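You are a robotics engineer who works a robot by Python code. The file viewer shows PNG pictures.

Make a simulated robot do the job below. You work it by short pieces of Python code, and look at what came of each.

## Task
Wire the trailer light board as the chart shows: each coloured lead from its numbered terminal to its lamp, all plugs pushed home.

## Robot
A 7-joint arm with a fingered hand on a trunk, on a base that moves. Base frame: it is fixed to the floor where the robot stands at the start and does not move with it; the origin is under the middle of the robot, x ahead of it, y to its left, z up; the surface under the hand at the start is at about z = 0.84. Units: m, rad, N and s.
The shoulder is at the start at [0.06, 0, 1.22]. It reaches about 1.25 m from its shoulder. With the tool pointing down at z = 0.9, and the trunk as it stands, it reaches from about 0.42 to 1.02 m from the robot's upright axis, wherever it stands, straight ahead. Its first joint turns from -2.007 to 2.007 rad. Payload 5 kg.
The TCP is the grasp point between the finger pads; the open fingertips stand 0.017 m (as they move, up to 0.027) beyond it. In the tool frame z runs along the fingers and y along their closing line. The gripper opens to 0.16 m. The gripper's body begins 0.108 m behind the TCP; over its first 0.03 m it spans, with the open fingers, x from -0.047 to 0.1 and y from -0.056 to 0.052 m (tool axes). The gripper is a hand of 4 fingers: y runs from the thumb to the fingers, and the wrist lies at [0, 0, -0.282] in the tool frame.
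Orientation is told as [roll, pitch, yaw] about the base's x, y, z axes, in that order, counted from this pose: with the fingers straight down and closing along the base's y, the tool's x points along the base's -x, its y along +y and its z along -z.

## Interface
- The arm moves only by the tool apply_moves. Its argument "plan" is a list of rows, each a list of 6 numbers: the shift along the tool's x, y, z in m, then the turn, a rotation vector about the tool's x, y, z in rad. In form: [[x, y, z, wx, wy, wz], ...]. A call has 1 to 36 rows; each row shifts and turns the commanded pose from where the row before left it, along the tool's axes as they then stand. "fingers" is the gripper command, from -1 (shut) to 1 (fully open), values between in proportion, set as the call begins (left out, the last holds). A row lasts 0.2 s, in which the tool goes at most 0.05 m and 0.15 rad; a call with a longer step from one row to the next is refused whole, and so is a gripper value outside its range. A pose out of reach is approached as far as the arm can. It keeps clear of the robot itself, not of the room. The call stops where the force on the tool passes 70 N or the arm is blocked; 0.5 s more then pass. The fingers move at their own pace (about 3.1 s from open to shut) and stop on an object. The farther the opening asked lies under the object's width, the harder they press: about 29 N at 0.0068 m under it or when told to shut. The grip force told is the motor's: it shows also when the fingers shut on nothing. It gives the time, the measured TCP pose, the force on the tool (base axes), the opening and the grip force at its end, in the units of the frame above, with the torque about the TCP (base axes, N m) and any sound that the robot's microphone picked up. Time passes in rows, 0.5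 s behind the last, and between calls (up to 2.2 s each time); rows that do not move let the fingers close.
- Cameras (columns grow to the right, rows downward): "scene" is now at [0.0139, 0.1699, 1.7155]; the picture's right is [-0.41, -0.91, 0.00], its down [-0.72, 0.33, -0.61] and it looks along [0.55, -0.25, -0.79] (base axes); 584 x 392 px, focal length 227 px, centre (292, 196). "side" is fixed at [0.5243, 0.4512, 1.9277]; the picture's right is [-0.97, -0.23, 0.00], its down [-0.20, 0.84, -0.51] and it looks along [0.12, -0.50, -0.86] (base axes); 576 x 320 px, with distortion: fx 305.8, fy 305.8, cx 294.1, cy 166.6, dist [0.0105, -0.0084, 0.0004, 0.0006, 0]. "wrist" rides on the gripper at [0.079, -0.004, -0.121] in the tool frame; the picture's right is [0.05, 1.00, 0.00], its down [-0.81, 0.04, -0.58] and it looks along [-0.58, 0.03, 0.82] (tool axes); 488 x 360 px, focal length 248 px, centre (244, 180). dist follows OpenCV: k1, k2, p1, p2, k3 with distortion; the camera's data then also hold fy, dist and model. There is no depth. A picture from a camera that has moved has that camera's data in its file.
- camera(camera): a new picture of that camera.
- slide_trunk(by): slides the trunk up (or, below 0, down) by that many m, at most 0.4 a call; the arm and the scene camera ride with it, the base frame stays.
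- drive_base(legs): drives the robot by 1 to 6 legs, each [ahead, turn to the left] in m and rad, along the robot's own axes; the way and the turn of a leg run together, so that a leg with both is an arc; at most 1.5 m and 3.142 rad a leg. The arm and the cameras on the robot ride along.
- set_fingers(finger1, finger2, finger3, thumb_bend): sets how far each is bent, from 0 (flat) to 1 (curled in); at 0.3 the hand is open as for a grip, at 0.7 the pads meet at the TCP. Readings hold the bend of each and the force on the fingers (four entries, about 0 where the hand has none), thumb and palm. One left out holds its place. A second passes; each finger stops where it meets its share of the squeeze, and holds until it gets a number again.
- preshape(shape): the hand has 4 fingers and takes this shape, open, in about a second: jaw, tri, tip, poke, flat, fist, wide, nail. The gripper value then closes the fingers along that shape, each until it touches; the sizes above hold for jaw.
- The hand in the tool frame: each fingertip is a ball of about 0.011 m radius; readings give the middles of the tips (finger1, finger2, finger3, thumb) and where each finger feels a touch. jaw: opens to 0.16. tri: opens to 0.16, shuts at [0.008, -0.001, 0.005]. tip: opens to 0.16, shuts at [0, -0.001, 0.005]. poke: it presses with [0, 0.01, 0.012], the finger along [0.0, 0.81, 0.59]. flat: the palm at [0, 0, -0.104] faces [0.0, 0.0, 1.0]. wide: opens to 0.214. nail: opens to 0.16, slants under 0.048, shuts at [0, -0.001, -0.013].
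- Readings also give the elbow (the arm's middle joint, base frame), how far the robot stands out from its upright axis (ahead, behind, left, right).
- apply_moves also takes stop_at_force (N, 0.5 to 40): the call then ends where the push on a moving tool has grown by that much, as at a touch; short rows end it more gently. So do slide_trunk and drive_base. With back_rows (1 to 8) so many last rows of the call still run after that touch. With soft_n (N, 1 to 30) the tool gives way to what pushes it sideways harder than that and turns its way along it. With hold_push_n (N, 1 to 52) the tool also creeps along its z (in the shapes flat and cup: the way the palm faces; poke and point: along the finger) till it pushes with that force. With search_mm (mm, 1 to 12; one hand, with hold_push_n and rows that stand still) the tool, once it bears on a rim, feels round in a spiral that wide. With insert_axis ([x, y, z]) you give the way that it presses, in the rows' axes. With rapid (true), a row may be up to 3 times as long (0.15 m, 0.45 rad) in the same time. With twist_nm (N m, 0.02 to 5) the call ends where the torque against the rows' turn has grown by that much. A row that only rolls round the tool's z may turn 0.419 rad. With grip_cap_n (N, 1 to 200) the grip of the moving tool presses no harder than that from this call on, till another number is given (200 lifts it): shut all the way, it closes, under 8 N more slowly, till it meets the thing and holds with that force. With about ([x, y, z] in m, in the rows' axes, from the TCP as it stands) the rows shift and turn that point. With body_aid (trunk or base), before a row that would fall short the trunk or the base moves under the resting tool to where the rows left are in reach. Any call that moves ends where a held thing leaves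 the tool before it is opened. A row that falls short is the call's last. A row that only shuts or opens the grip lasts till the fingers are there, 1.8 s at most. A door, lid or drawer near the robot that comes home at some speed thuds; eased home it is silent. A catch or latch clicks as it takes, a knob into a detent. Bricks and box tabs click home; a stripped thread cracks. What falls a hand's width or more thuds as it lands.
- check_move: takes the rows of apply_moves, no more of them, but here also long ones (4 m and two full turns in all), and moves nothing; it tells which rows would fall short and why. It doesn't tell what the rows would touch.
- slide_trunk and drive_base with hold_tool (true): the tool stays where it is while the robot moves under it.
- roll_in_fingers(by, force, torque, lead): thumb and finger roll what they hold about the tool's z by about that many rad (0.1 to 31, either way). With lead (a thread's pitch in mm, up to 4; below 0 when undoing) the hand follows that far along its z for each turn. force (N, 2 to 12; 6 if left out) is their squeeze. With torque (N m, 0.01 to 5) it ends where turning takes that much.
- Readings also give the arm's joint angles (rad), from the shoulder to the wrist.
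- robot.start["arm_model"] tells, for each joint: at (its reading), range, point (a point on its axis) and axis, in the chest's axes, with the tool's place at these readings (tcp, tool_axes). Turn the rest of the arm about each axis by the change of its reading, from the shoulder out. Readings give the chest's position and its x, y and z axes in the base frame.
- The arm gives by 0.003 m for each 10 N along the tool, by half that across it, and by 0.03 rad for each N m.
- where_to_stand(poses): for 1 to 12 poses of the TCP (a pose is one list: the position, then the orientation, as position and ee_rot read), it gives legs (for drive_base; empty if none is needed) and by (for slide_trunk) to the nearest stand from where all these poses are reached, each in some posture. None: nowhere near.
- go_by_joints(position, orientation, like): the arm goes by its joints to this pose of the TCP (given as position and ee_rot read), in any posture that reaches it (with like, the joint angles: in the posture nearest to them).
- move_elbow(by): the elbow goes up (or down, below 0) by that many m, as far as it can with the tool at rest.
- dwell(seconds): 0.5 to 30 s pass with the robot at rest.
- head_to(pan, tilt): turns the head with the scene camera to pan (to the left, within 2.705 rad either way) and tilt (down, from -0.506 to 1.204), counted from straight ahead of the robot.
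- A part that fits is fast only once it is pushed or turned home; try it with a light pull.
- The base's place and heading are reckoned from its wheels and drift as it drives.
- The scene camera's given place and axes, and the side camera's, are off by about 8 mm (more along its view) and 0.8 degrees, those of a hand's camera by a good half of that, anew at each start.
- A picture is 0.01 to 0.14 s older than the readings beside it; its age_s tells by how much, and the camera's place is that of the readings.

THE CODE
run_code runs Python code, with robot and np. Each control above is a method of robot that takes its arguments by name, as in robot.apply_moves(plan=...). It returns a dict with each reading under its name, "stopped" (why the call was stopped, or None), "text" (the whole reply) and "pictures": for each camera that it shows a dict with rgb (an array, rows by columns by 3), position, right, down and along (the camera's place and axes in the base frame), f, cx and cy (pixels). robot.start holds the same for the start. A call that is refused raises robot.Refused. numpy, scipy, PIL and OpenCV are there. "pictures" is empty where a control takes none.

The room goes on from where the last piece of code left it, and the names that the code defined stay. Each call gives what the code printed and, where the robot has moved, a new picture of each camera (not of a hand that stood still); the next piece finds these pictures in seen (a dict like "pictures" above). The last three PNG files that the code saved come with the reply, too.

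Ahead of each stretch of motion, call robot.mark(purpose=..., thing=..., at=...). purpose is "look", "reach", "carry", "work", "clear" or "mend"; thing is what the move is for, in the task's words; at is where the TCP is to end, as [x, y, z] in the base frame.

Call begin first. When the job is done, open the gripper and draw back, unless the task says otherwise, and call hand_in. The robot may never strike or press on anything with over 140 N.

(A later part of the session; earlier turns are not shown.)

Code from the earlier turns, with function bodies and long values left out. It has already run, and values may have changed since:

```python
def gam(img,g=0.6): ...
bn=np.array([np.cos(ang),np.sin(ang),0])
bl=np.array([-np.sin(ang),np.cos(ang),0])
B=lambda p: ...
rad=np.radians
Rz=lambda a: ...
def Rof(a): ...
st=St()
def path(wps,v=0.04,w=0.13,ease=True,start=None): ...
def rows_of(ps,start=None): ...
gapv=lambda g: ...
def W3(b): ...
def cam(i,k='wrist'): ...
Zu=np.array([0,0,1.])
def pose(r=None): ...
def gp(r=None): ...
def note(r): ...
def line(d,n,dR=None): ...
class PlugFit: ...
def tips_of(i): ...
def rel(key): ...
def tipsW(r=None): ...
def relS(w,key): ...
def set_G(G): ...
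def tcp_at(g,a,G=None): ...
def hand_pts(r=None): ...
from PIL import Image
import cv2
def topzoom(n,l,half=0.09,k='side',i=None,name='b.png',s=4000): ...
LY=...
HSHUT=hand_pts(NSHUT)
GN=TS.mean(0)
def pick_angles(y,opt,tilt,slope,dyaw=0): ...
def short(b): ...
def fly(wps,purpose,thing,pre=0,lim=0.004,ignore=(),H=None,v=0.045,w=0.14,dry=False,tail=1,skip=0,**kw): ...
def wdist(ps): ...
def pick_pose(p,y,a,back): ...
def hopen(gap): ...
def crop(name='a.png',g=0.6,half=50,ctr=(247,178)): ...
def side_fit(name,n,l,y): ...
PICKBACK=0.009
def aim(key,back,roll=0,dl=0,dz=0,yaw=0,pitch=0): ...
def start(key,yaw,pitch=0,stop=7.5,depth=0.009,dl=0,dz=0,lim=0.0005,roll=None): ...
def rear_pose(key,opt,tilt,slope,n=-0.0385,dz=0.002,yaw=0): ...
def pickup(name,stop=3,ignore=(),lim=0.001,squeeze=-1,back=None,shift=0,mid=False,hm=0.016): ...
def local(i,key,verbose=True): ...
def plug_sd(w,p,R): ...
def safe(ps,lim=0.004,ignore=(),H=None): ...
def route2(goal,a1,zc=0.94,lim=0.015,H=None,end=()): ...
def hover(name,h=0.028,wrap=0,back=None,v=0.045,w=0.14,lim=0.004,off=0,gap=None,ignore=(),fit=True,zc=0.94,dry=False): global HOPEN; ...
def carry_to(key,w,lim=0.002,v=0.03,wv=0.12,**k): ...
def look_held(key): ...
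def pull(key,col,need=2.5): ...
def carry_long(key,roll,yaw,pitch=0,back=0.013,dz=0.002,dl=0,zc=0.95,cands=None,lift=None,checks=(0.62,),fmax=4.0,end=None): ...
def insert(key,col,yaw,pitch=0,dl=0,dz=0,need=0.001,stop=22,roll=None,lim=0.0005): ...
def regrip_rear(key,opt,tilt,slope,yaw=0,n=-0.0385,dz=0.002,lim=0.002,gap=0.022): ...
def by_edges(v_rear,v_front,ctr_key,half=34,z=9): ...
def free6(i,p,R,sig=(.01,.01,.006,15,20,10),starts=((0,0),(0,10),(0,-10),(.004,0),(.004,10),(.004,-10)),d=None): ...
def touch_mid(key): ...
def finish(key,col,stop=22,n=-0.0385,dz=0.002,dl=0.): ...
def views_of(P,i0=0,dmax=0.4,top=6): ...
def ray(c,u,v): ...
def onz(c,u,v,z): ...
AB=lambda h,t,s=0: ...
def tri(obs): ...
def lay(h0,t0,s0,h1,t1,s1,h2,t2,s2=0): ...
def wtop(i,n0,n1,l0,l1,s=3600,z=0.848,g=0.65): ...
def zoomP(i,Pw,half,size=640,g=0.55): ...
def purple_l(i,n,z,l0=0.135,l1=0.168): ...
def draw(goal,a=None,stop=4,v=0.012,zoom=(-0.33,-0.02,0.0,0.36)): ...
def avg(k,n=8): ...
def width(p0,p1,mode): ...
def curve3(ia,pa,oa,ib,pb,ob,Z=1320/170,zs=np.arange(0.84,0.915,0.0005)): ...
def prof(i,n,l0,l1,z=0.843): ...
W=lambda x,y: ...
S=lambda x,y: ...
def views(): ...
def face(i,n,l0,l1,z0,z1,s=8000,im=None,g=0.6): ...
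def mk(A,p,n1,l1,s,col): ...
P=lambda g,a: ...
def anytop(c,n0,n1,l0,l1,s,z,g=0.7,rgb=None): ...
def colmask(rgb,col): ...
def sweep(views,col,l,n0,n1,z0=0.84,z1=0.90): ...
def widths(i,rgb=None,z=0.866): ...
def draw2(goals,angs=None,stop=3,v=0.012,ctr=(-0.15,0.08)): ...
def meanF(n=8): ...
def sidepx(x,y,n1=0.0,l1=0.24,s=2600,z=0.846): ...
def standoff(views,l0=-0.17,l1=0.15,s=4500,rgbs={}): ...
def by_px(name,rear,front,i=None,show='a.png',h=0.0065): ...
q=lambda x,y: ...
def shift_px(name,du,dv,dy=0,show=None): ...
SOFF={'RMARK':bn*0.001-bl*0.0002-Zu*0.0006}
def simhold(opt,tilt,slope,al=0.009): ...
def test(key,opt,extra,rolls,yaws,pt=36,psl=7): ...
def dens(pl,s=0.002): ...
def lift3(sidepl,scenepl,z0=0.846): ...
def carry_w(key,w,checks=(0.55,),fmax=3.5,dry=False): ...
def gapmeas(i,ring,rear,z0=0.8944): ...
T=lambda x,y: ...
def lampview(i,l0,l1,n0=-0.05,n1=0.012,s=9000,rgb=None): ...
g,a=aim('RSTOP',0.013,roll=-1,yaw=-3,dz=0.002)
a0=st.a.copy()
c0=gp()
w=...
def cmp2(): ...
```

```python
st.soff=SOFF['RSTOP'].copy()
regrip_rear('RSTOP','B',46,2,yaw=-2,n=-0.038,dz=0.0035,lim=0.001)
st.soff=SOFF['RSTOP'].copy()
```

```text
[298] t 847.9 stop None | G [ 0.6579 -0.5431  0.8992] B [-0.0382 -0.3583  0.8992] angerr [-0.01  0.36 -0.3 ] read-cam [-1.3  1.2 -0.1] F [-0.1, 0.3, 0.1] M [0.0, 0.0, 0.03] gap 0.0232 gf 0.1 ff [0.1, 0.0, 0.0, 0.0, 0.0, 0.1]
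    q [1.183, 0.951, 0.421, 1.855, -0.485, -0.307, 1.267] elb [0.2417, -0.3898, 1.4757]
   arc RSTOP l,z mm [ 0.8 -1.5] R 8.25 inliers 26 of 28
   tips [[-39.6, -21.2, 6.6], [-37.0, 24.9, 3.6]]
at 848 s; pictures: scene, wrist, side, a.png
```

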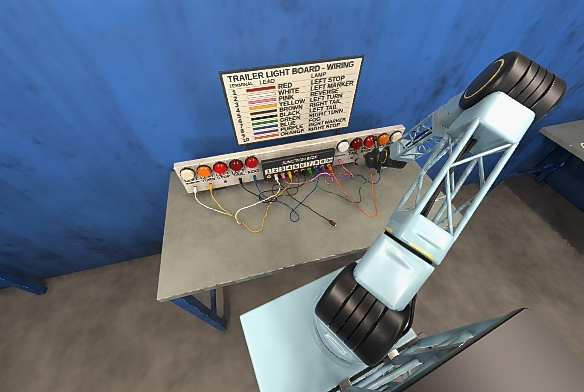

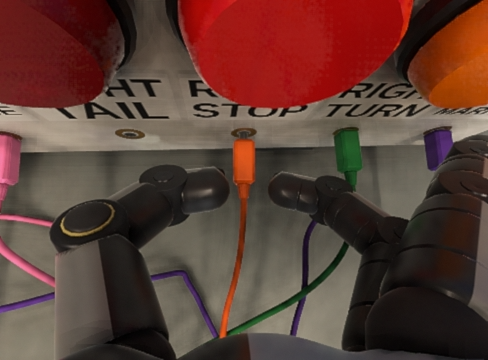

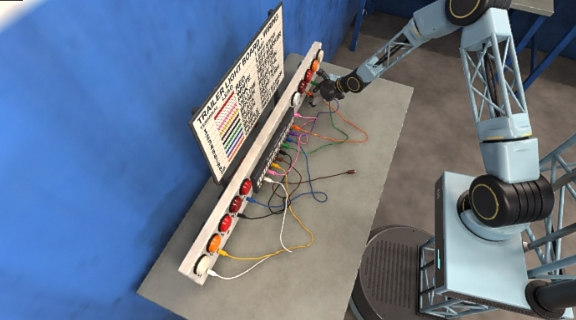

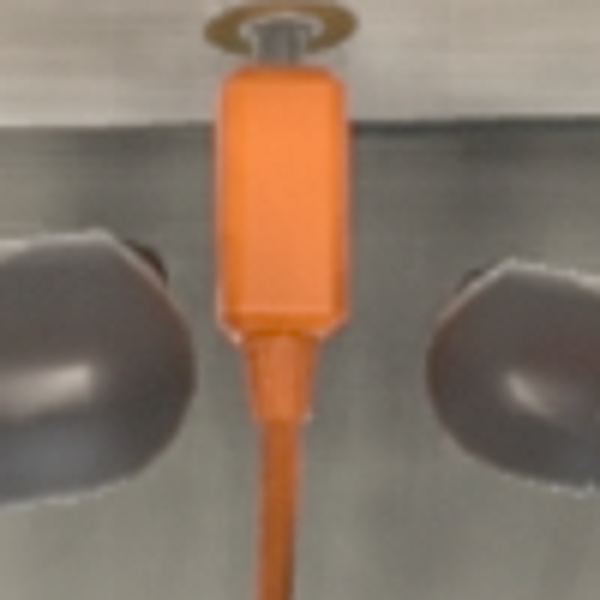

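```python
finish('RSTOP','orange',n=-0.038,dz=0.003,stop=23)
```

```text
trim mm [ 0.8 -0.1 -2.1]
   squeeze 14.0 [0.07, 0.74, 0.06, 0.58]
[299] t 850.5 stop None | G [ 0.658  -0.5434  0.8955] B [-0.038  -0.3586  0.8955] angerr [-0.01  0.18 -0.15] read-cam [-1.5  1.1  0.5] F [-1.5, 1.3, 0.6] M [0.0, 0.03, 0.05] gap 0.1314 gf 10.9 ff [0.1, 10.6, 0.1, 0.0, 12.3, 0.0]
    q [1.183, 0.956, 0.419, 1.852, -0.487, -0.309, 1.265] elb [0.2376, -0.3934, 1.4706]
    ['mean force: [-1.63, 1.16, 0.3]', 'touch: [-, [0.0029, 0.0052, -0.0068], -, [0.0033, -0.01, -0.0067]]']
   pinch at [-32.9   1.3  -0.4] centring [-1.1  0.8]
[300] t 852.9 stop stopped in row 9: the force on the tool changed by as much as was asked; the commanded pose now lies on the row's line, as far along as the tool got | G [ 0.6656 -0.5455  0.8978] B [-0.0302 -0.3593  0.8978] angerr [-0.06  0.18 -0.17] read-cam [-1.2  0.8 -0.8] F [-7.7, 2.4, 3.8] M [-0.01, -0.02, 0.02] gap 0.1314 gf 14.5 ff [0.0, 15.3, 0.0, 0.0, 14.7, 0.0]
    q [1.18, 0.962, 0.424, 1.836, -0.482, -0.298, 1.264] elb [0.2435, -0.3918, 1.4697]
    ['touch: [-, [0.0011, 0.0052, -0.0083], -, [0.0041, -0.0082, -0.0077]]', 'heard: snap', "stopped in row 9: the force on the tool changed by as much as was asked; the commanded pose now lies on the row's line, as far along as the tool got"]
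   moved n,l,z mm [ 7.8 -0.7  2.3] SNAP
[301] t 853.8 stop None | G [ 0.6626 -0.5446  0.8983] B [-0.0333 -0.3589  0.8983] angerr [-0.03  0.18 -0.09] read-cam [-0.5  1.  -0.2] F [2.9, -0.3, 1.3] M [-0.01, 0.01, 0.04] gap 0.1313 gf 10.4 ff [0.0, 10.6, 0.0, 0.0, 10.4, 0.0]
    q [1.182, 0.958, 0.426, 1.841, -0.483, -0.3, 1.262] elb [0.2437, -0.3912, 1.4684]
    ['mean force: [2.35, -0.18, 1.86]', 'touch: [-, [0.001, 0.0055, -0.0069], -, [0.0052, -0.0077, -0.0053]]']
   pull N 2.9 hand came back mm 3.1
at 854 s; pictures: scene, wrist, side, a.png
```

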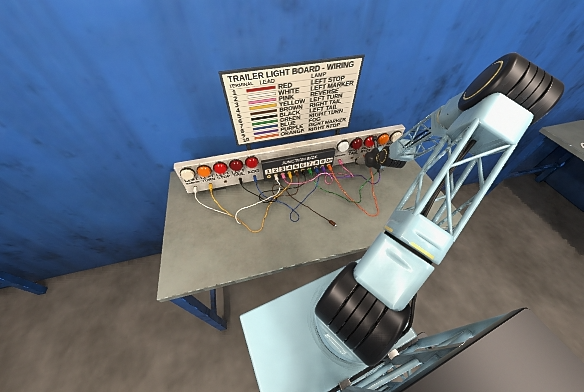

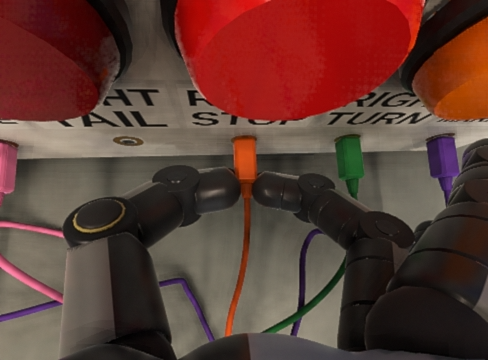

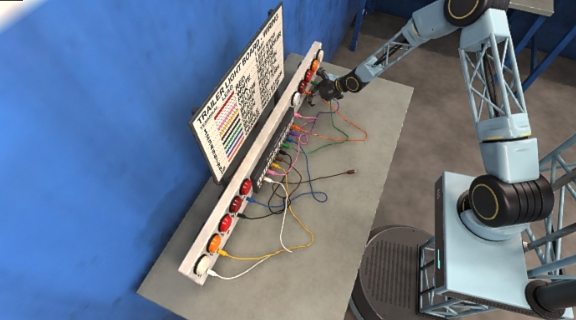

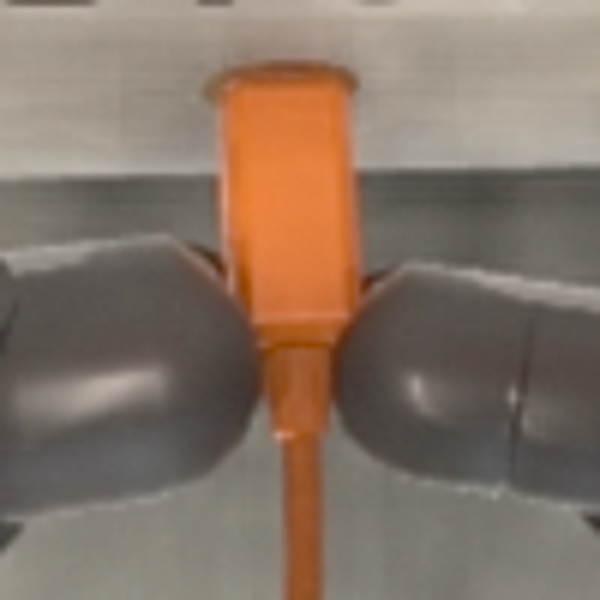

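```python
ims=[]
for i in (300,301):
    A=lampview(i,-0.525,-0.335,n0=-0.042,n1=0.006,s=8000); cv2.putText(A,str(i),(400,20),0,0.6,(255,255,0),2); ims.append(A)
Image.fromarray(np.vstack(ims)).save('a.png')
```

```text
at 854 s; pictures: a.png
```

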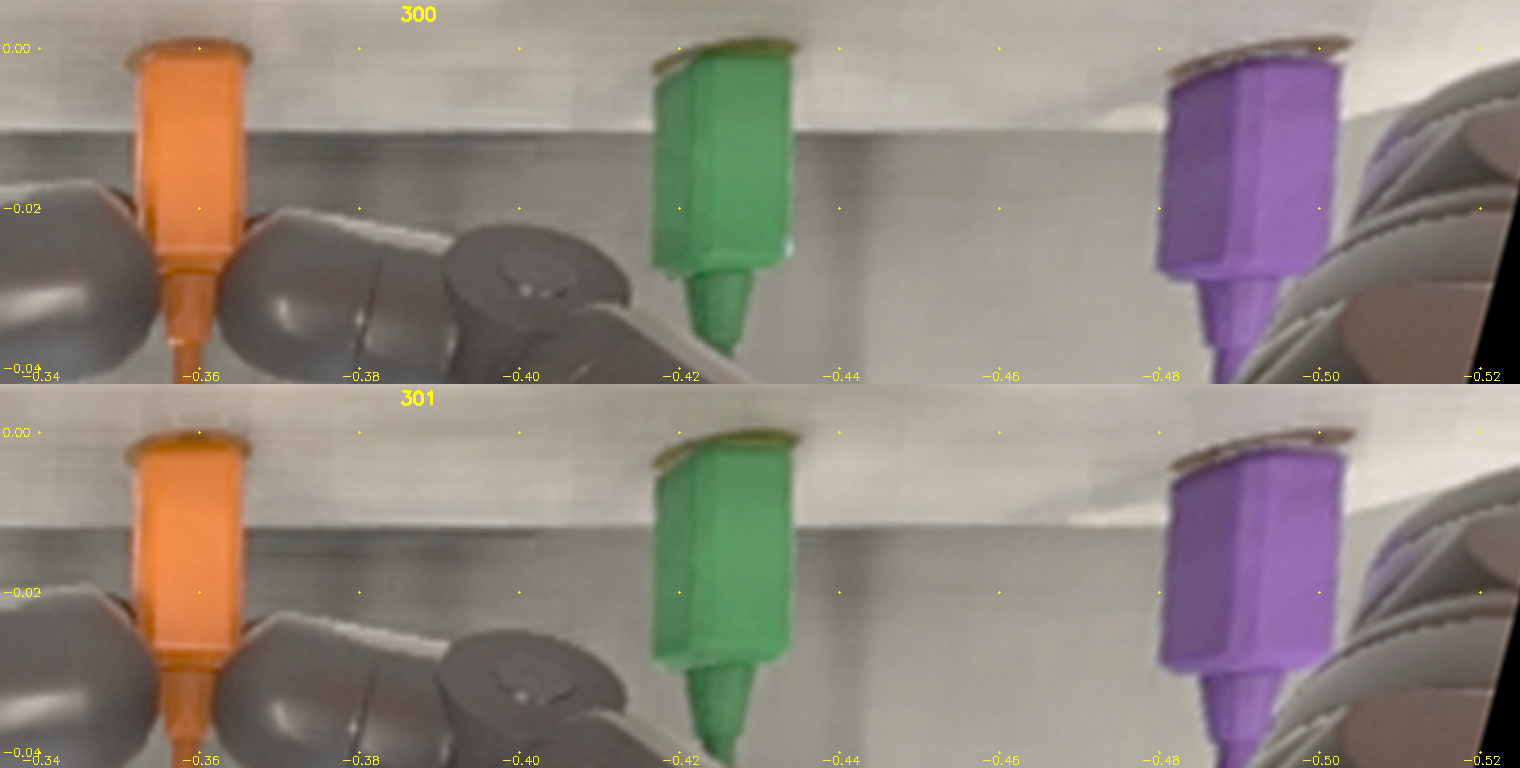

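```python
set_G(GN); cur=gp(); a0=st.a.copy()
st.soff=bn*0.0008+bl*0.0008-Zu*0.0003
g,a=rear_pose('RMARK','B',46,-3,n=-0.0335,dz=0.0035,yaw=-1)
for n,H in [(-0.0335,hopen(0.022)),(-0.029,HSHUT)]:
    g1,a1=rear_pose('RMARK','B',46,-3,n=n,dz=0.0035,yaw=-1); print(short(safe([(g1-Rof(a1)@GN,Rof(a1))],0.008,('plugRMARK',),H)))
w=[(cur-bn*0.012+Zu*0.02,a0),(W3([-0.05,-0.43,0.94]),(a0+a)/2),(g-bn*0.008+Zu*0.024,a),(g,a)]
st.thing='purple lead: press its plug fully home'
fly(w,'reach',st.thing,pre=2,H=hopen(0.022),ignore=('plugRSTOP','plugRMARK'),lim=0.001,v=0.028,tail=2,fingers=gapv(0.022)); crop(); print(relS(tipsW()[[1,3]],'RMARK').tolist())
```

```text
{'th-plugRTURN': 1.9, 'th2-plugRTURN': 0.4}
{'th2-plugRTURN': 4.3}
rows 9 NOT MOVED {'th2-plugRTURN': (0.0004, 8)} every row is in reach
fingertips at the last pose, as now bent (base frame): [[0.624, -0.81, 0.919], [0.634, -0.695, 0.895], [0.583, -0.8, 0.876], [0.64, -0.667, 0.897]]
Traceback (most recent call last):
  File "code387", line 8, in <module>
    fly(w,'reach',st.thing,pre=2,H=hopen(0.022),ignore=('plugRSTOP','plugRMARK'),lim=0.001,v=0.028,tail=2,fingers=gapv(0.022)); crop(); print(relS(tipsW()[[1,3]],'RMARK').tolist())
    ~~~^^^^^^^^^^^^^^^^^^^^^^^^^^^^^^^^^^^^^^^^^^^^^^^^^^^^^^^^^^^^^^^^^^^^^^^^^^^^^^^^^^^^^^^^^^^^^^^^^^^^^^^^^^^^^^^^^^^^^^^
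  File "code97", line 9, in fly
    raise SystemExit
SystemExit
at 854 s; pictures: scene, wrist, side
```

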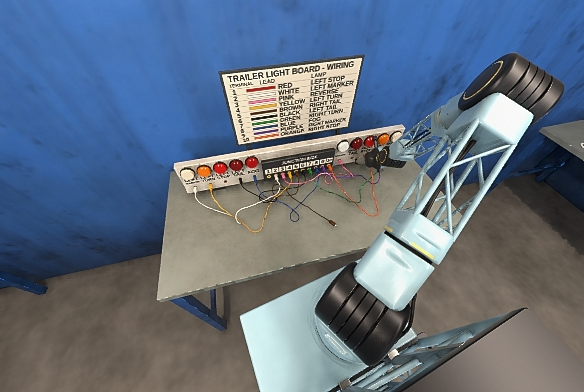

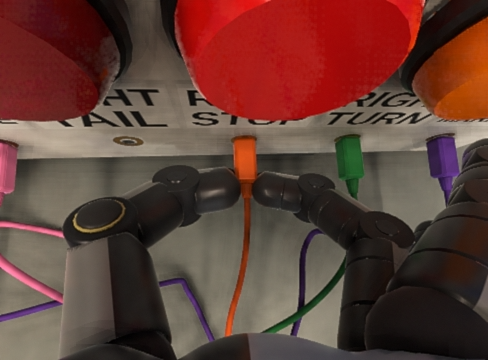

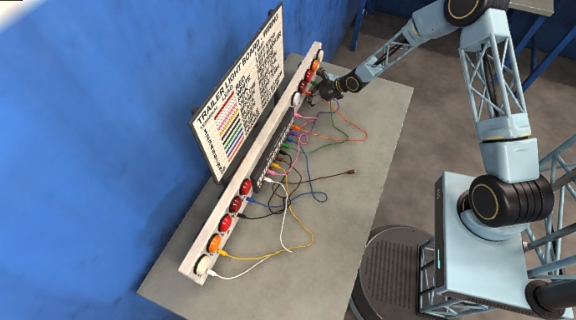

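```python
g,a=rear_pose('RMARK','B',46,-8,n=-0.0335,dz=0.003,yaw=0)
for n,H in [(-0.0335,hopen(0.022)),(-0.029,HSHUT)]:
    g1,a1=rear_pose('RMARK','B',46,-8,n=n,dz=0.003,yaw=0); print(short(safe([(g1-Rof(a1)@GN,Rof(a1))],0.008,('plugRMARK',),H)))
w=[(cur-bn*0.012+Zu*0.02,a0),(W3([-0.05,-0.43,0.94]),(a0+a)/2),(g-bn*0.008+Zu*0.024,a),(g,a)]
fly(w,'reach',st.thing,pre=2,H=hopen(0.022),ignore=('plugRSTOP','plugRMARK'),lim=0.001,v=0.028,tail=2,fingers=gapv(0.022)); crop(); print(relS(tipsW()[[1,3]],'RMARK').tolist())
```

```text
{'th-plugRTURN': 4.3, 'th2-plugRTURN': 2.8}
{'th2-plugRTURN': 7.6}
[302] t 857.0 stop None | G [ 0.6399 -0.6838  0.8969] B [-0.0319 -0.5     0.8969] angerr [ 0.15 -0.01 -0.1 ] read-cam [-1.3  1.9 -0.5] F [0.4, -0.3, -0.9] M [-0.04, -0.02, 0.01] gap 0.0228 gf 0.1 ff [0.0, 0.1, 0.0, 0.1, 0.0, 0.0]
    q [1.611, 1.34, 0.986, 1.457, -0.747, 0.276, 1.103] elb [0.0748, -0.4939, 1.3096]
    ['mean force: [-0.01, 0.15, 0.05]']
[[-32.9, -23.7, -0.7], [-32.2, 22.7, 5.5]]
at 857 s; pictures: scene, wrist, side, a.png
```

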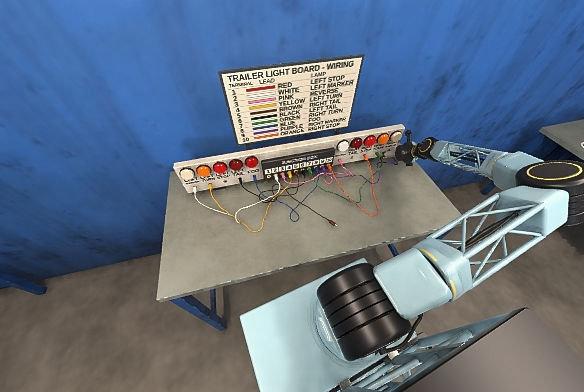

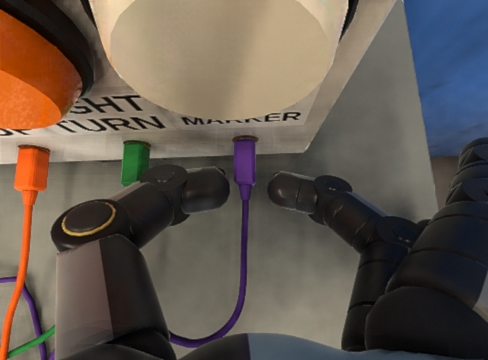

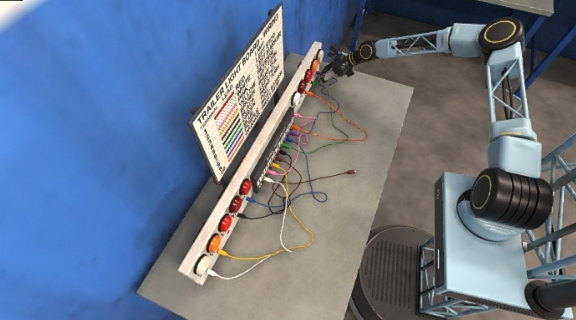

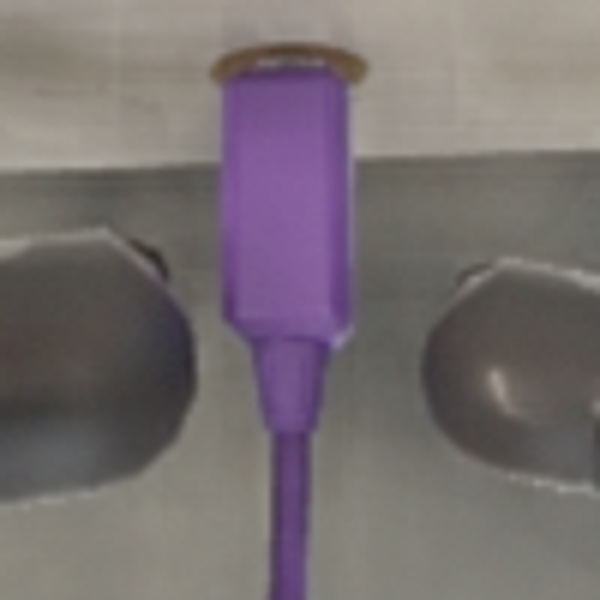

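```python
def reseat(key,stop=22,d=0.0125):
    robot.mark(purpose='work',thing=st.thing,at=[float(x) for x in pose()[0]+bn*0.002])
    r=robot.apply_moves(plan=[[0.]*6]*2,fingers=-1); r=robot.set_fingers(finger1=0,finger3=0); note(r)
    if r['grasp_force']<6 or r['touch'][1] is None or r['touch'][3] is None: crop(); raise SystemExit
    m=touch_mid(key); print('   pinch at',(m*1e3).round(1)); g0=gp()
    r=robot.apply_moves(plan=line(bn*d,6)+[[0.]*6],stop_at_force=stop); note(r); dd=gp()-g0
    print('   moved n,l,z mm',(np.array([dd@bn,dd@bl,dd[2]])*1e3).round(1)); crop()
reseat('RMARK')
```

```text
[303] t 859.7 stop None | G [ 0.6395 -0.6826  0.898 ] B [-0.0325 -0.4989  0.898 ] angerr [-0.01  0.05 -0.11] read-cam [-1.1  1.  -1.8] F [-1.5, 2.1, 0.5] M [-0.02, 0.0, 0.03] gap 0.1275 gf 23.0 ff [0.0, 23.0, 0.1, 0.0, 23.4, 0.0]
    q [1.611, 1.34, 0.986, 1.459, -0.747, 0.274, 1.103] elb [0.0761, -0.4921, 1.305]
    ['mean force: [-1.05, 1.72, 0.75]', 'touch: [-, [-0.0003, 0.0053, -0.0055], -, [0.0046, -0.008, -0.0069]]']
   pinch at [-27.7   0.7  -0. ]
[304] t 861.7 stop stopped in row 7: the force on the tool changed by as much as was asked; the commanded pose now lies on the row's line, as far along as the tool got | G [ 0.641  -0.684   0.8959] B [-0.0308 -0.5     0.8959] angerr [-0.05 -0.14  0.3 ] read-cam [-1.4  1.1  0. ] F [-5.8, 1.5, 1.8] M [-0.05, -0.05, 0.06] gap 0.1299 gf 26.1 ff [0.0, 25.8, 0.1, 0.0, 26.5, 0.1]
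    q [1.613, 1.347, 0.991, 1.452, -0.742, 0.281, 1.087] elb [0.0751, -0.4912, 1.3034]
    ['touch: [-, [0.0001, 0.0058, -0.0064], -, [0.0054, -0.0083, -0.0068]]', "stopped in row 7: the force on the tool changed by as much as was asked; the commanded pose now lies on the row's line, as far along as the tool got"]
   moved n,l,z mm [ 1.7 -1.  -2.1]
at 862 s; pictures: scene, wrist, side, a.png
```

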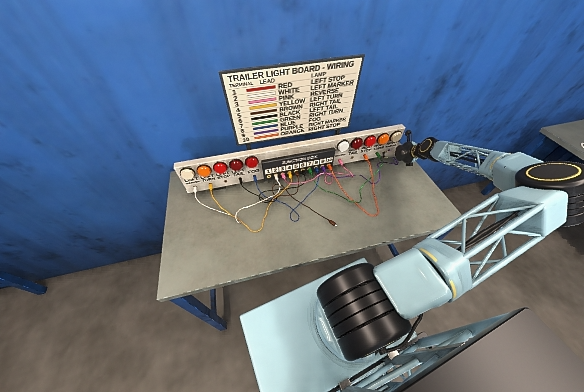

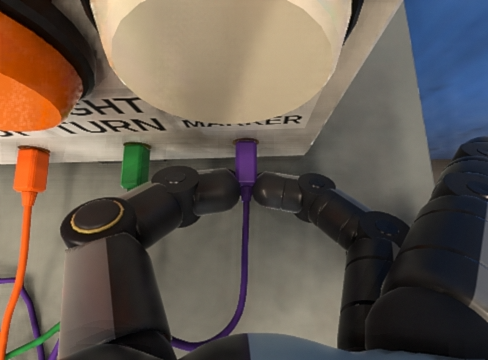

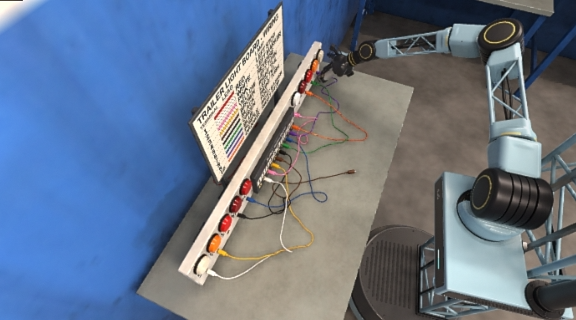

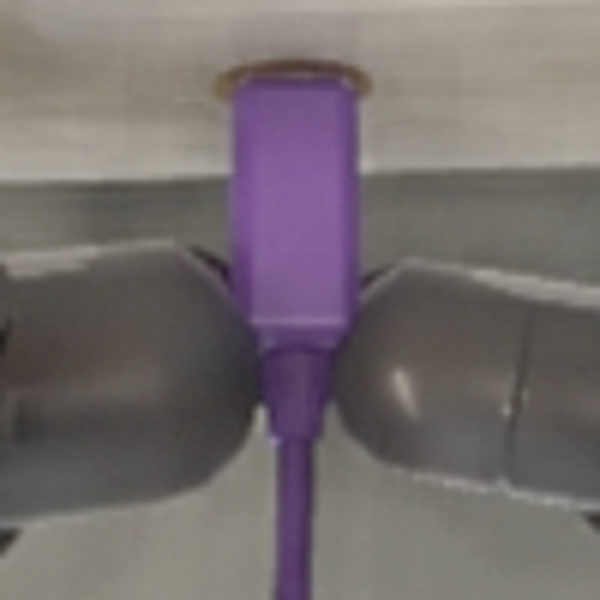

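```python
ims=[]
for i in (302,303,304):
    A=lampview(i,-0.52,-0.34,n0=-0.036,n1=0.006,s=8000,rgb=avg('wrist',6) if i==304 else None); cv2.putText(A,str(i),(400,20),0,0.6,(255,255,0),2); ims.append(A)
Image.fromarray(np.vstack(ims)).save('a.png')
```

```text
at 862 s; pictures: a.png
```

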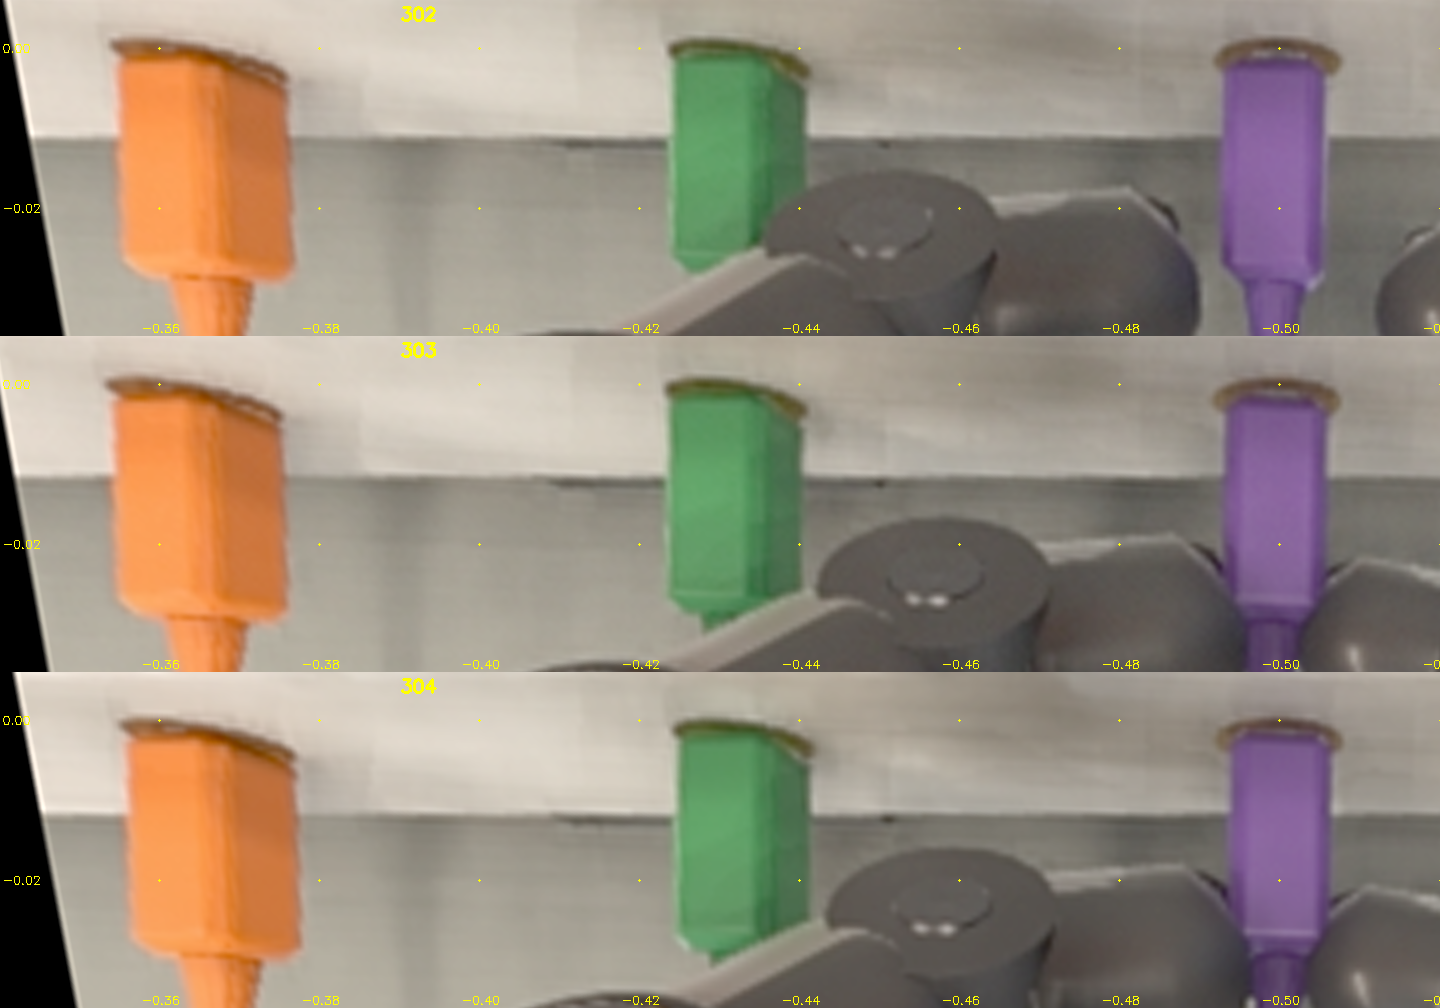

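```python
cs=avg('side',6)
Image.fromarray(anytop(cam(st.i,'side'),-0.42,0.02,-0.58,0.30,1750,0.846,g=0.75,rgb=cs)).save('b.png')
topzoom(-0.315,-0.07,half=0.06,name='a.png')
set_G(GN); cur=gp(); a0=st.a.copy(); p,y=LY['brown1']
for dy in (0,10,20,30):
    a=pick_angles(y,'B',36,7,dy); g=pick_pose(p,y,a,PICKBACK)
    w=[(cur-bn*0.015+Zu*0.025,a0),(W3([-0.17,-0.33,0.97]),a0*0.55+a*0.45),(g+Zu*0.03,a),(g,a)]
    ps=path(w,0.045,0.14); print(dy,a.round(),len(ps),round(wdist(ps),3),robot.check_move(plan=rows_of(ps))['text'][:420])
```

```text
0 [-334.  -36.    8.    3.] 22 0.541 every row is in reach
fingertips at the last pose, as now bent (base frame): [[0.371, -0.106, 0.897], [0.435, -0.193, 0.857], [0.412, -0.079, 0.863], [0.449, -0.219, 0.854]]
10 [-324.  -36.    8.    3.] 21 0.528 every row is in reach
fingertips at the last pose, as now bent (base frame): [[0.354, -0.119, 0.897], [0.433, -0.194, 0.857], [0.391, -0.086, 0.863], [0.451, -0.217, 0.854]]
20 [-314.  -36.    8.    3.] 20 0.513 every row is in reach
fingertips at the last pose, as now bent (base frame): [[0.341, -0.136, 0.897], [0.432, -0.196, 0.857], [0.371, -0.096, 0.863], [0.453, -0.215, 0.854]]
30 [-304.  -36.    8.    3.] 19 0.497 every row is in reach
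fingertips at the last pose, as now bent (base frame): [[0.33, -0.154, 0.897], [0.43, -0.198, 0.857], [0.353, -0.11, 0.863], [0.454, -0.213, 0.854]]
at 862 s; pictures: scene, wrist, side, b.png, a.png
```

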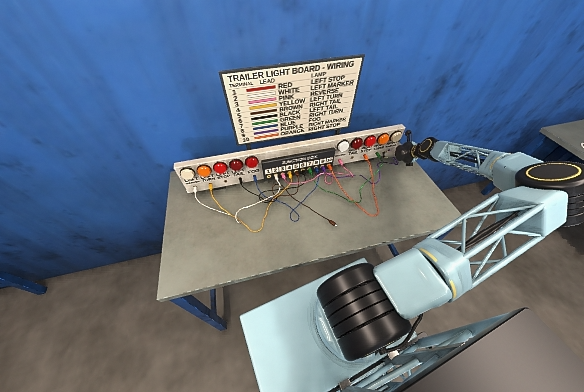

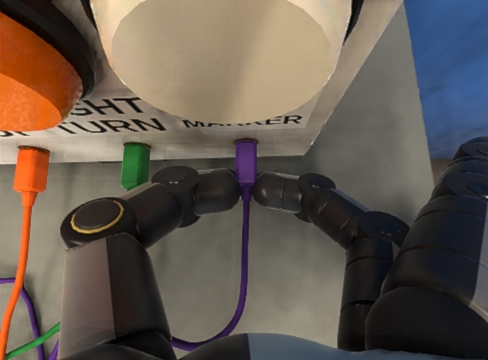

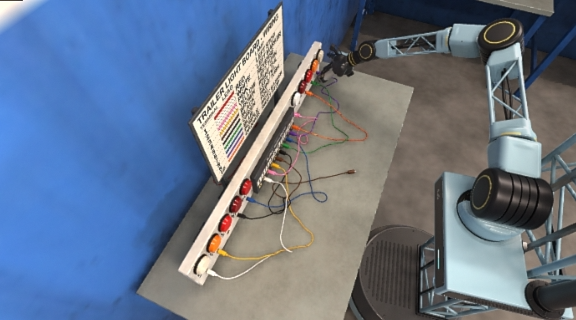

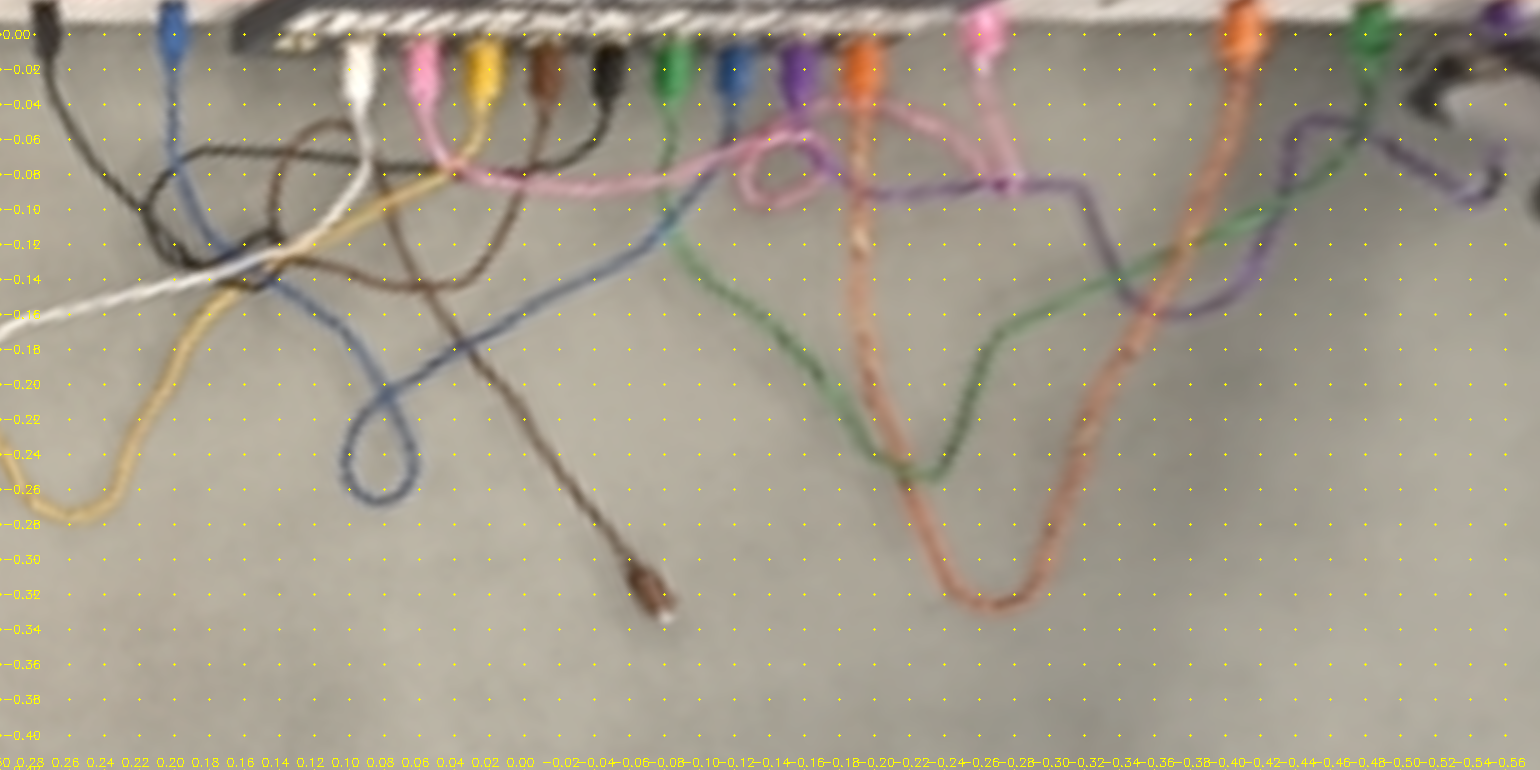

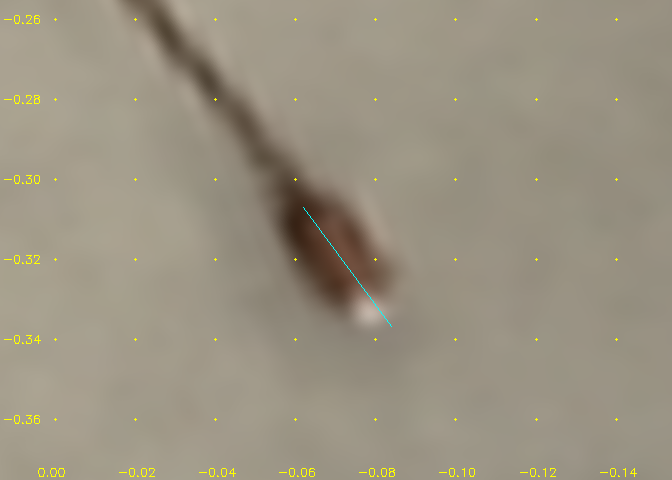

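```python
side_fit('brown1',-0.319,-0.068,-156)
st.thing='brown lead'; st.pick=dict(opt='B',tilt=36,slope=7,dyaw=10); p,y=LY['brown1']
a=pick_angles(y,**st.pick); g=pick_pose(p,y,a,PICKBACK)
robot.mark(purpose='clear',thing='purple lead',at=tcp_at(cur-bn*0.015+Zu*0.025,a0))
r=robot.apply_moves(plan=[[0.]*6]*2,fingers=gapv(0.021)); note(r)
cur=gp()
w=[(cur-bn*0.015+Zu*0.025,a0),(W3([-0.17,-0.34,0.97]),a0*0.6+a*0.4),(W3([-0.29,-0.10,0.925]),a0*0.08+a*0.92),(g+Zu*0.028,a)]
fly(w,'reach',st.thing,H=hopen(0.021),ignore=('plugRMARK',),lim=0.001,skip=1,tail=2); HOPEN=hand_pts()
p,y=LY['brown1']; PlugFit(st.i,p,Rz(rad(y)),tips_of(st.i),half=45).show(p,Rz(rad(y)),'a.png',g=0.6)
```

```text
[305] t 863.2 stop None | G [ 0.6438 -0.6836  0.8949] B [-0.0281 -0.4991  0.8949] angerr [ 0.1  -0.    0.15] read-cam [-1.1  1.6  0.7] F [0.2, -0.2, 0.1] M [0.03, 0.02, 0.0] gap 0.0222 gf 0.0 ff [0.1, 0.1, 0.0, 0.1, 0.0, 0.0]
    q [1.606, 1.347, 0.986, 1.447, -0.74, 0.279, 1.091] elb [0.0778, -0.4948, 1.3047]
    ['mean force: [-2.19, 1.28, 1.17]']
[306] t 868.2 stop None | G [ 0.4368 -0.2074  0.8818] B [-0.3133 -0.0652  0.8818] angerr [0.07 0.45 0.15] read-cam [ 0.8  1.1 -0.9] F [0.1, 1.2, -1.1] M [0.02, 0.0, -0.02] gap 0.0222 gf 0.1 ff [0.0, 0.0, 0.0, 0.1, 0.0, 0.0]
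    q [0.504, 0.834, 0.265, 2.061, 2.485, -0.99, 1.262] elb [0.4147, -0.1824, 1.5189]
    ['mean force: [-0.19, -0.13, -0.3]']
at 868 s; pictures: scene, wrist, side, a.png
```

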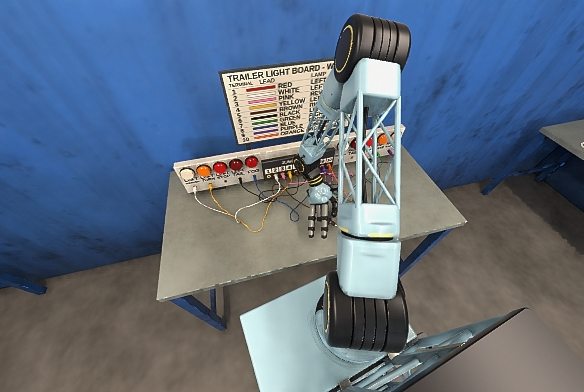

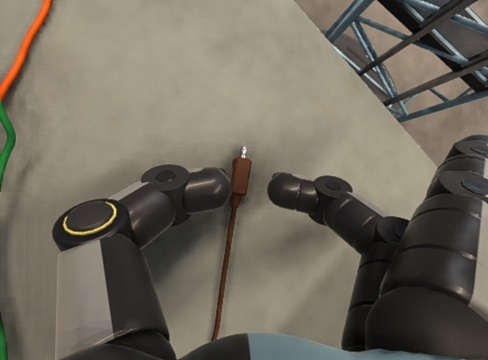

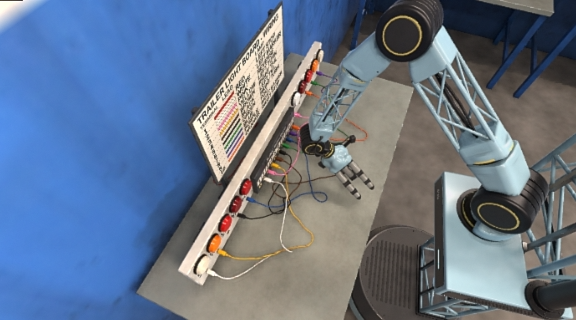

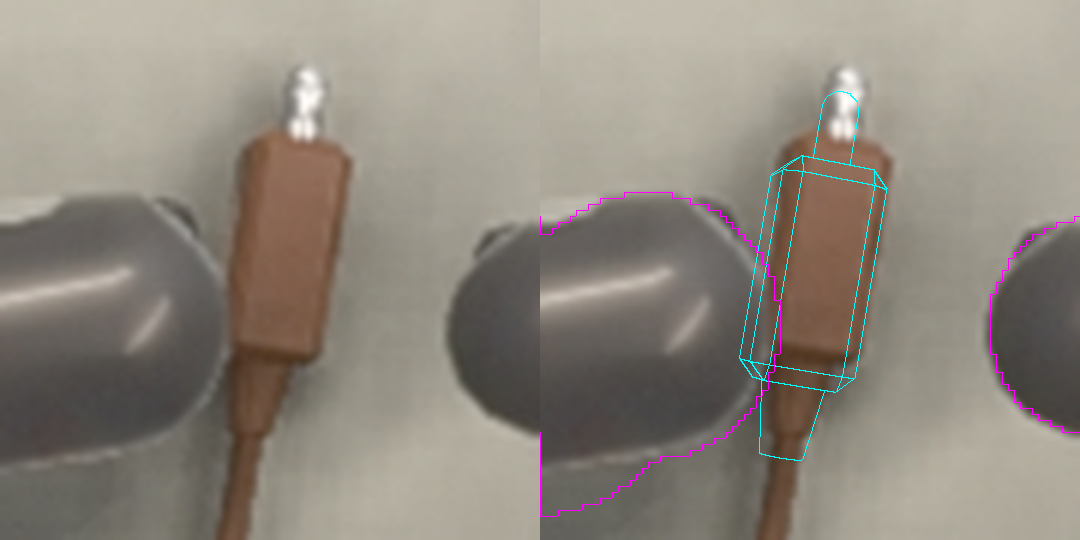

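```python
shift_px('brown1',1.3,-4.3,0.7,show='b.png')
pickup('brown1',shift=0.001)
crop()
```

```text
brown1 [-0.322  -0.0695  0.8449] -155.3
[307] t 870.4 stop stopped in row 7: the force on the tool changed by as much as was asked; the commanded pose now lies on the row's line, as far along as the tool got | G [ 0.4373 -0.2052  0.8571] B [-0.3132 -0.063   0.8571] angerr [-0.18 -0.02  0.02] read-cam [-0.5  1.  -0.5] F [0.1, 0.0, 1.2] M [-0.02, -0.03, 0.01] gap 0.0222 gf 0.0 ff [0.0, 0.0, 0.0, 0.0, 0.6, 0.0]
    q [0.489, 0.876, 0.25, 2.056, 2.457, -0.948, 1.29] elb [0.4303, -0.1836, 1.5021]
    ['touch: [-, -, -, [-0.0083, -0.0239, -0.0017]]', "stopped in row 7: the force on the tool changed by as much as was asked; the commanded pose now lies on the row's line, as far along as the tool got"]
   tip heights mm [57.6 22.3 25.  15.8] touch z [None, None, None, 0.8395] zt 0.8384 off along,across mm -1.8 -1.4
[308] t 873.0 stop None | G [ 0.4374 -0.205   0.8576] B [-0.3131 -0.0628  0.8576] angerr [-0.16 -0.03  0.01] read-cam [-0.5  0.9 -0.5] F [0.2, 0.8, 2.2] M [-0.03, -0.04, 0.0] gap 0.1307 gf 15.3 ff [0.0, 16.2, 0.0, 0.1, 14.5, 0.1]
    q [0.489, 0.876, 0.251, 2.056, 2.459, -0.949, 1.29] elb [0.4265, -0.1861, 1.5023]
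    ['mean force: [0.38, 0.08, 2.44]', 'touch: [-, [0.0002, 0.0056, -0.0062], -, [-0.0042, -0.007, -0.0059]]']
   tips [0.0002, 0.0122, -0.0119] [0.0004, -0.0166, -0.0139] behind centre mm 11.0
held: shift mm [-2.4 -0.2 -0.4] rot [-1.6  1.8 -1.1] cost 15390 [18698, 18526, 17273, 19051, 17202] tips mid in plug mm [-8.5  1.3 10.8]
   plug roll,pitch,yaw [  -8.4    1.7 -146.6] pinch square to -145.3
at 873 s; pictures: scene, wrist, side, b.png, a.png
```

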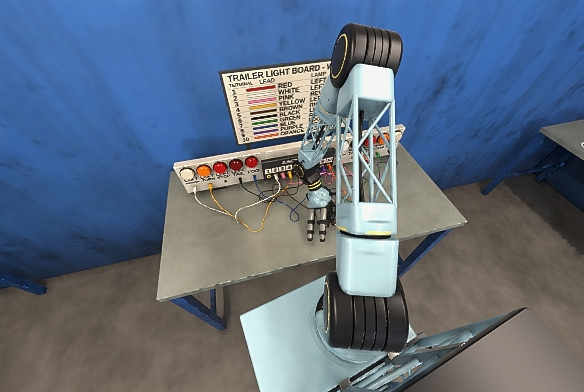

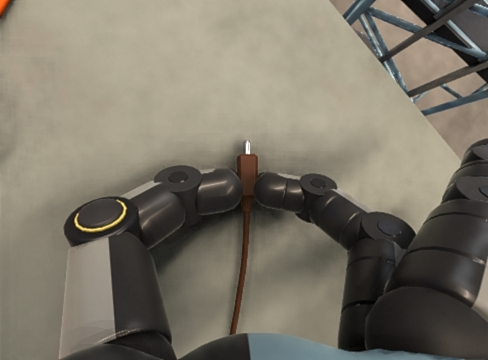

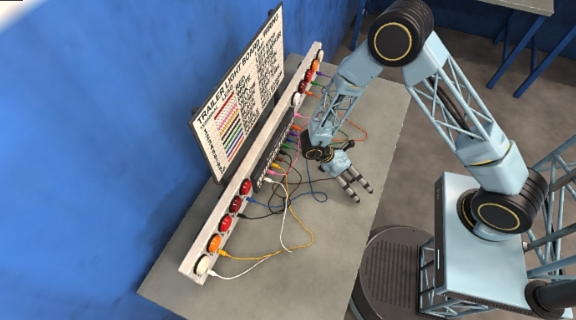

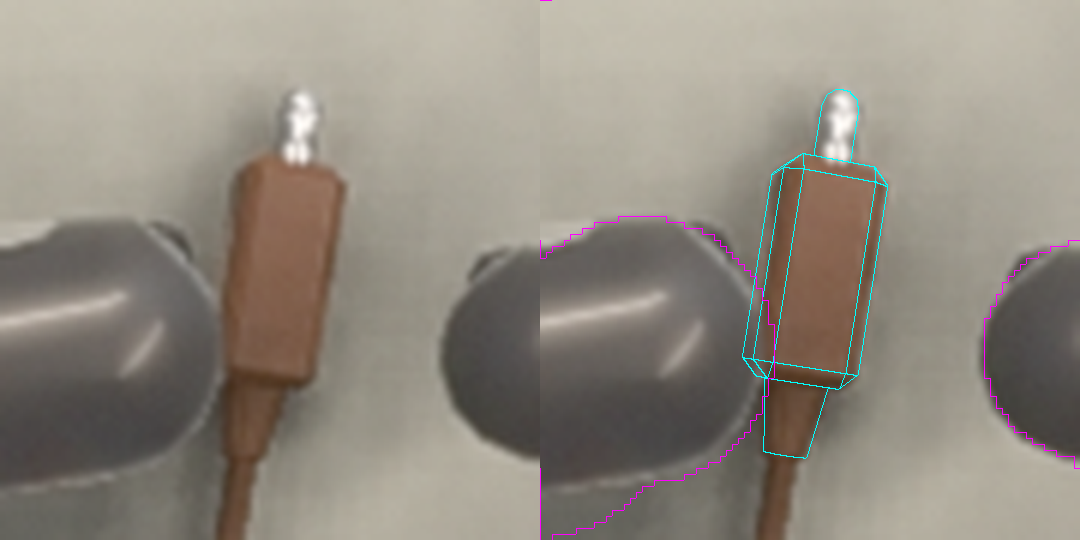

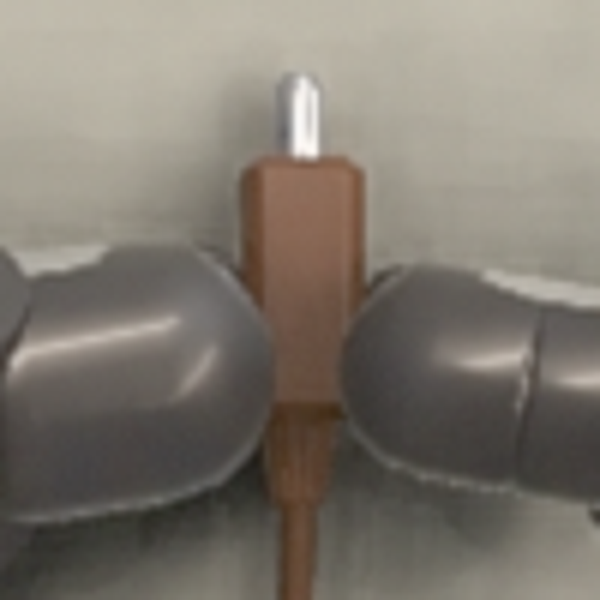

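```python
a0=st.a.copy(); c0=B(gp()); print(c0,a0)
st.soff=np.zeros(3); g,a=aim('RTAIL',0.013,roll=1,yaw=-3,dz=0.002); print(a)
w=[(W3(c0+[0,0,0.03]),a0),(W3([-0.305,-0.17,0.92]),a0+[25,0,0,0]),(W3([-0.225,-0.275,0.935]),a0+[62,0,-2,0]),(W3([-0.09,-0.295,0.935]),a*0.92+a0*0.08),(g-bn*0.015+Zu*0.008,a),(g,a)]
carry_w('RTAIL',w,dry=True)
robot.mark(purpose='carry',thing=st.thing,at=tcp_at(*w[2]))
r=robot.apply_moves(plan=line(Zu*0.008,2),fingers=-1); r=robot.set_fingers(finger1=0,finger3=0); note(r)
draw2([B(x[0]) for x in w[:3]],[x[1] for x in w[:3]],stop=3,v=0.014,ctr=(-0.15,0.04))
```

```text
[-0.3378 -0.0827  0.8463] [-326.0238  -36.        7.9894    3.    ]
[-192.4705  -37.8088   -1.5856    3.    ]
NOT MOVED 22 {} every row is in reach
fingertips at the last pose, as now bent (base frame): [[0.651, -0.602, 0.929], [0.658, -0.487, 0.906], [0.604, -0.591, 0.893], [0.664, -0.459, 0.907]] 0.4837301756102844
[309] t 874.8 stop None | G [ 0.4104 -0.2201  0.8521] B [-0.3372 -0.0822  0.8521] angerr [-0.18  0.04  0.02] read-cam [0.1 0.8 0.5] F [-0.4, 0.4, -0.2] M [0.0, -0.02, 0.02] gap 0.1278 gf 11.4 ff [0.0, 11.4, 0.0, 0.0, 11.3, 0.0]
    q [0.49, 0.862, 0.255, 2.061, 2.464, -0.956, 1.285] elb [0.423, -0.1795, 1.5094]
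    ['mean force: [0.02, -0.07, -0.43]', 'touch: [-, [-0.002, 0.0058, -0.003], -, [-0.0025, -0.0072, -0.0036]]']
[310] t 885.1 stop None | G [ 0.4866 -0.43    0.937 ] B [-0.2263 -0.276   0.937 ] angerr [-1.16 -2.01 61.72] read-cam [-1.1  1.2 -2.3] F [0.0, 0.6, 0.1] M [-0.01, -0.02, 0.0] gap 0.1281 gf 10.5 ff [0.0, 11.3, 0.0, 0.0, 11.0, 0.1]
    q [0.593, 0.637, 0.12, 2.22, 1.578, -0.665, 0.843] elb [0.3367, -0.1806, 1.5901]
    ['touch: [-, [-0.0023, 0.0057, -0.0017], -, [-0.0031, -0.0066, -0.0019]]']
at 885 s; pictures: scene, wrist, side, a.png, b.png
```

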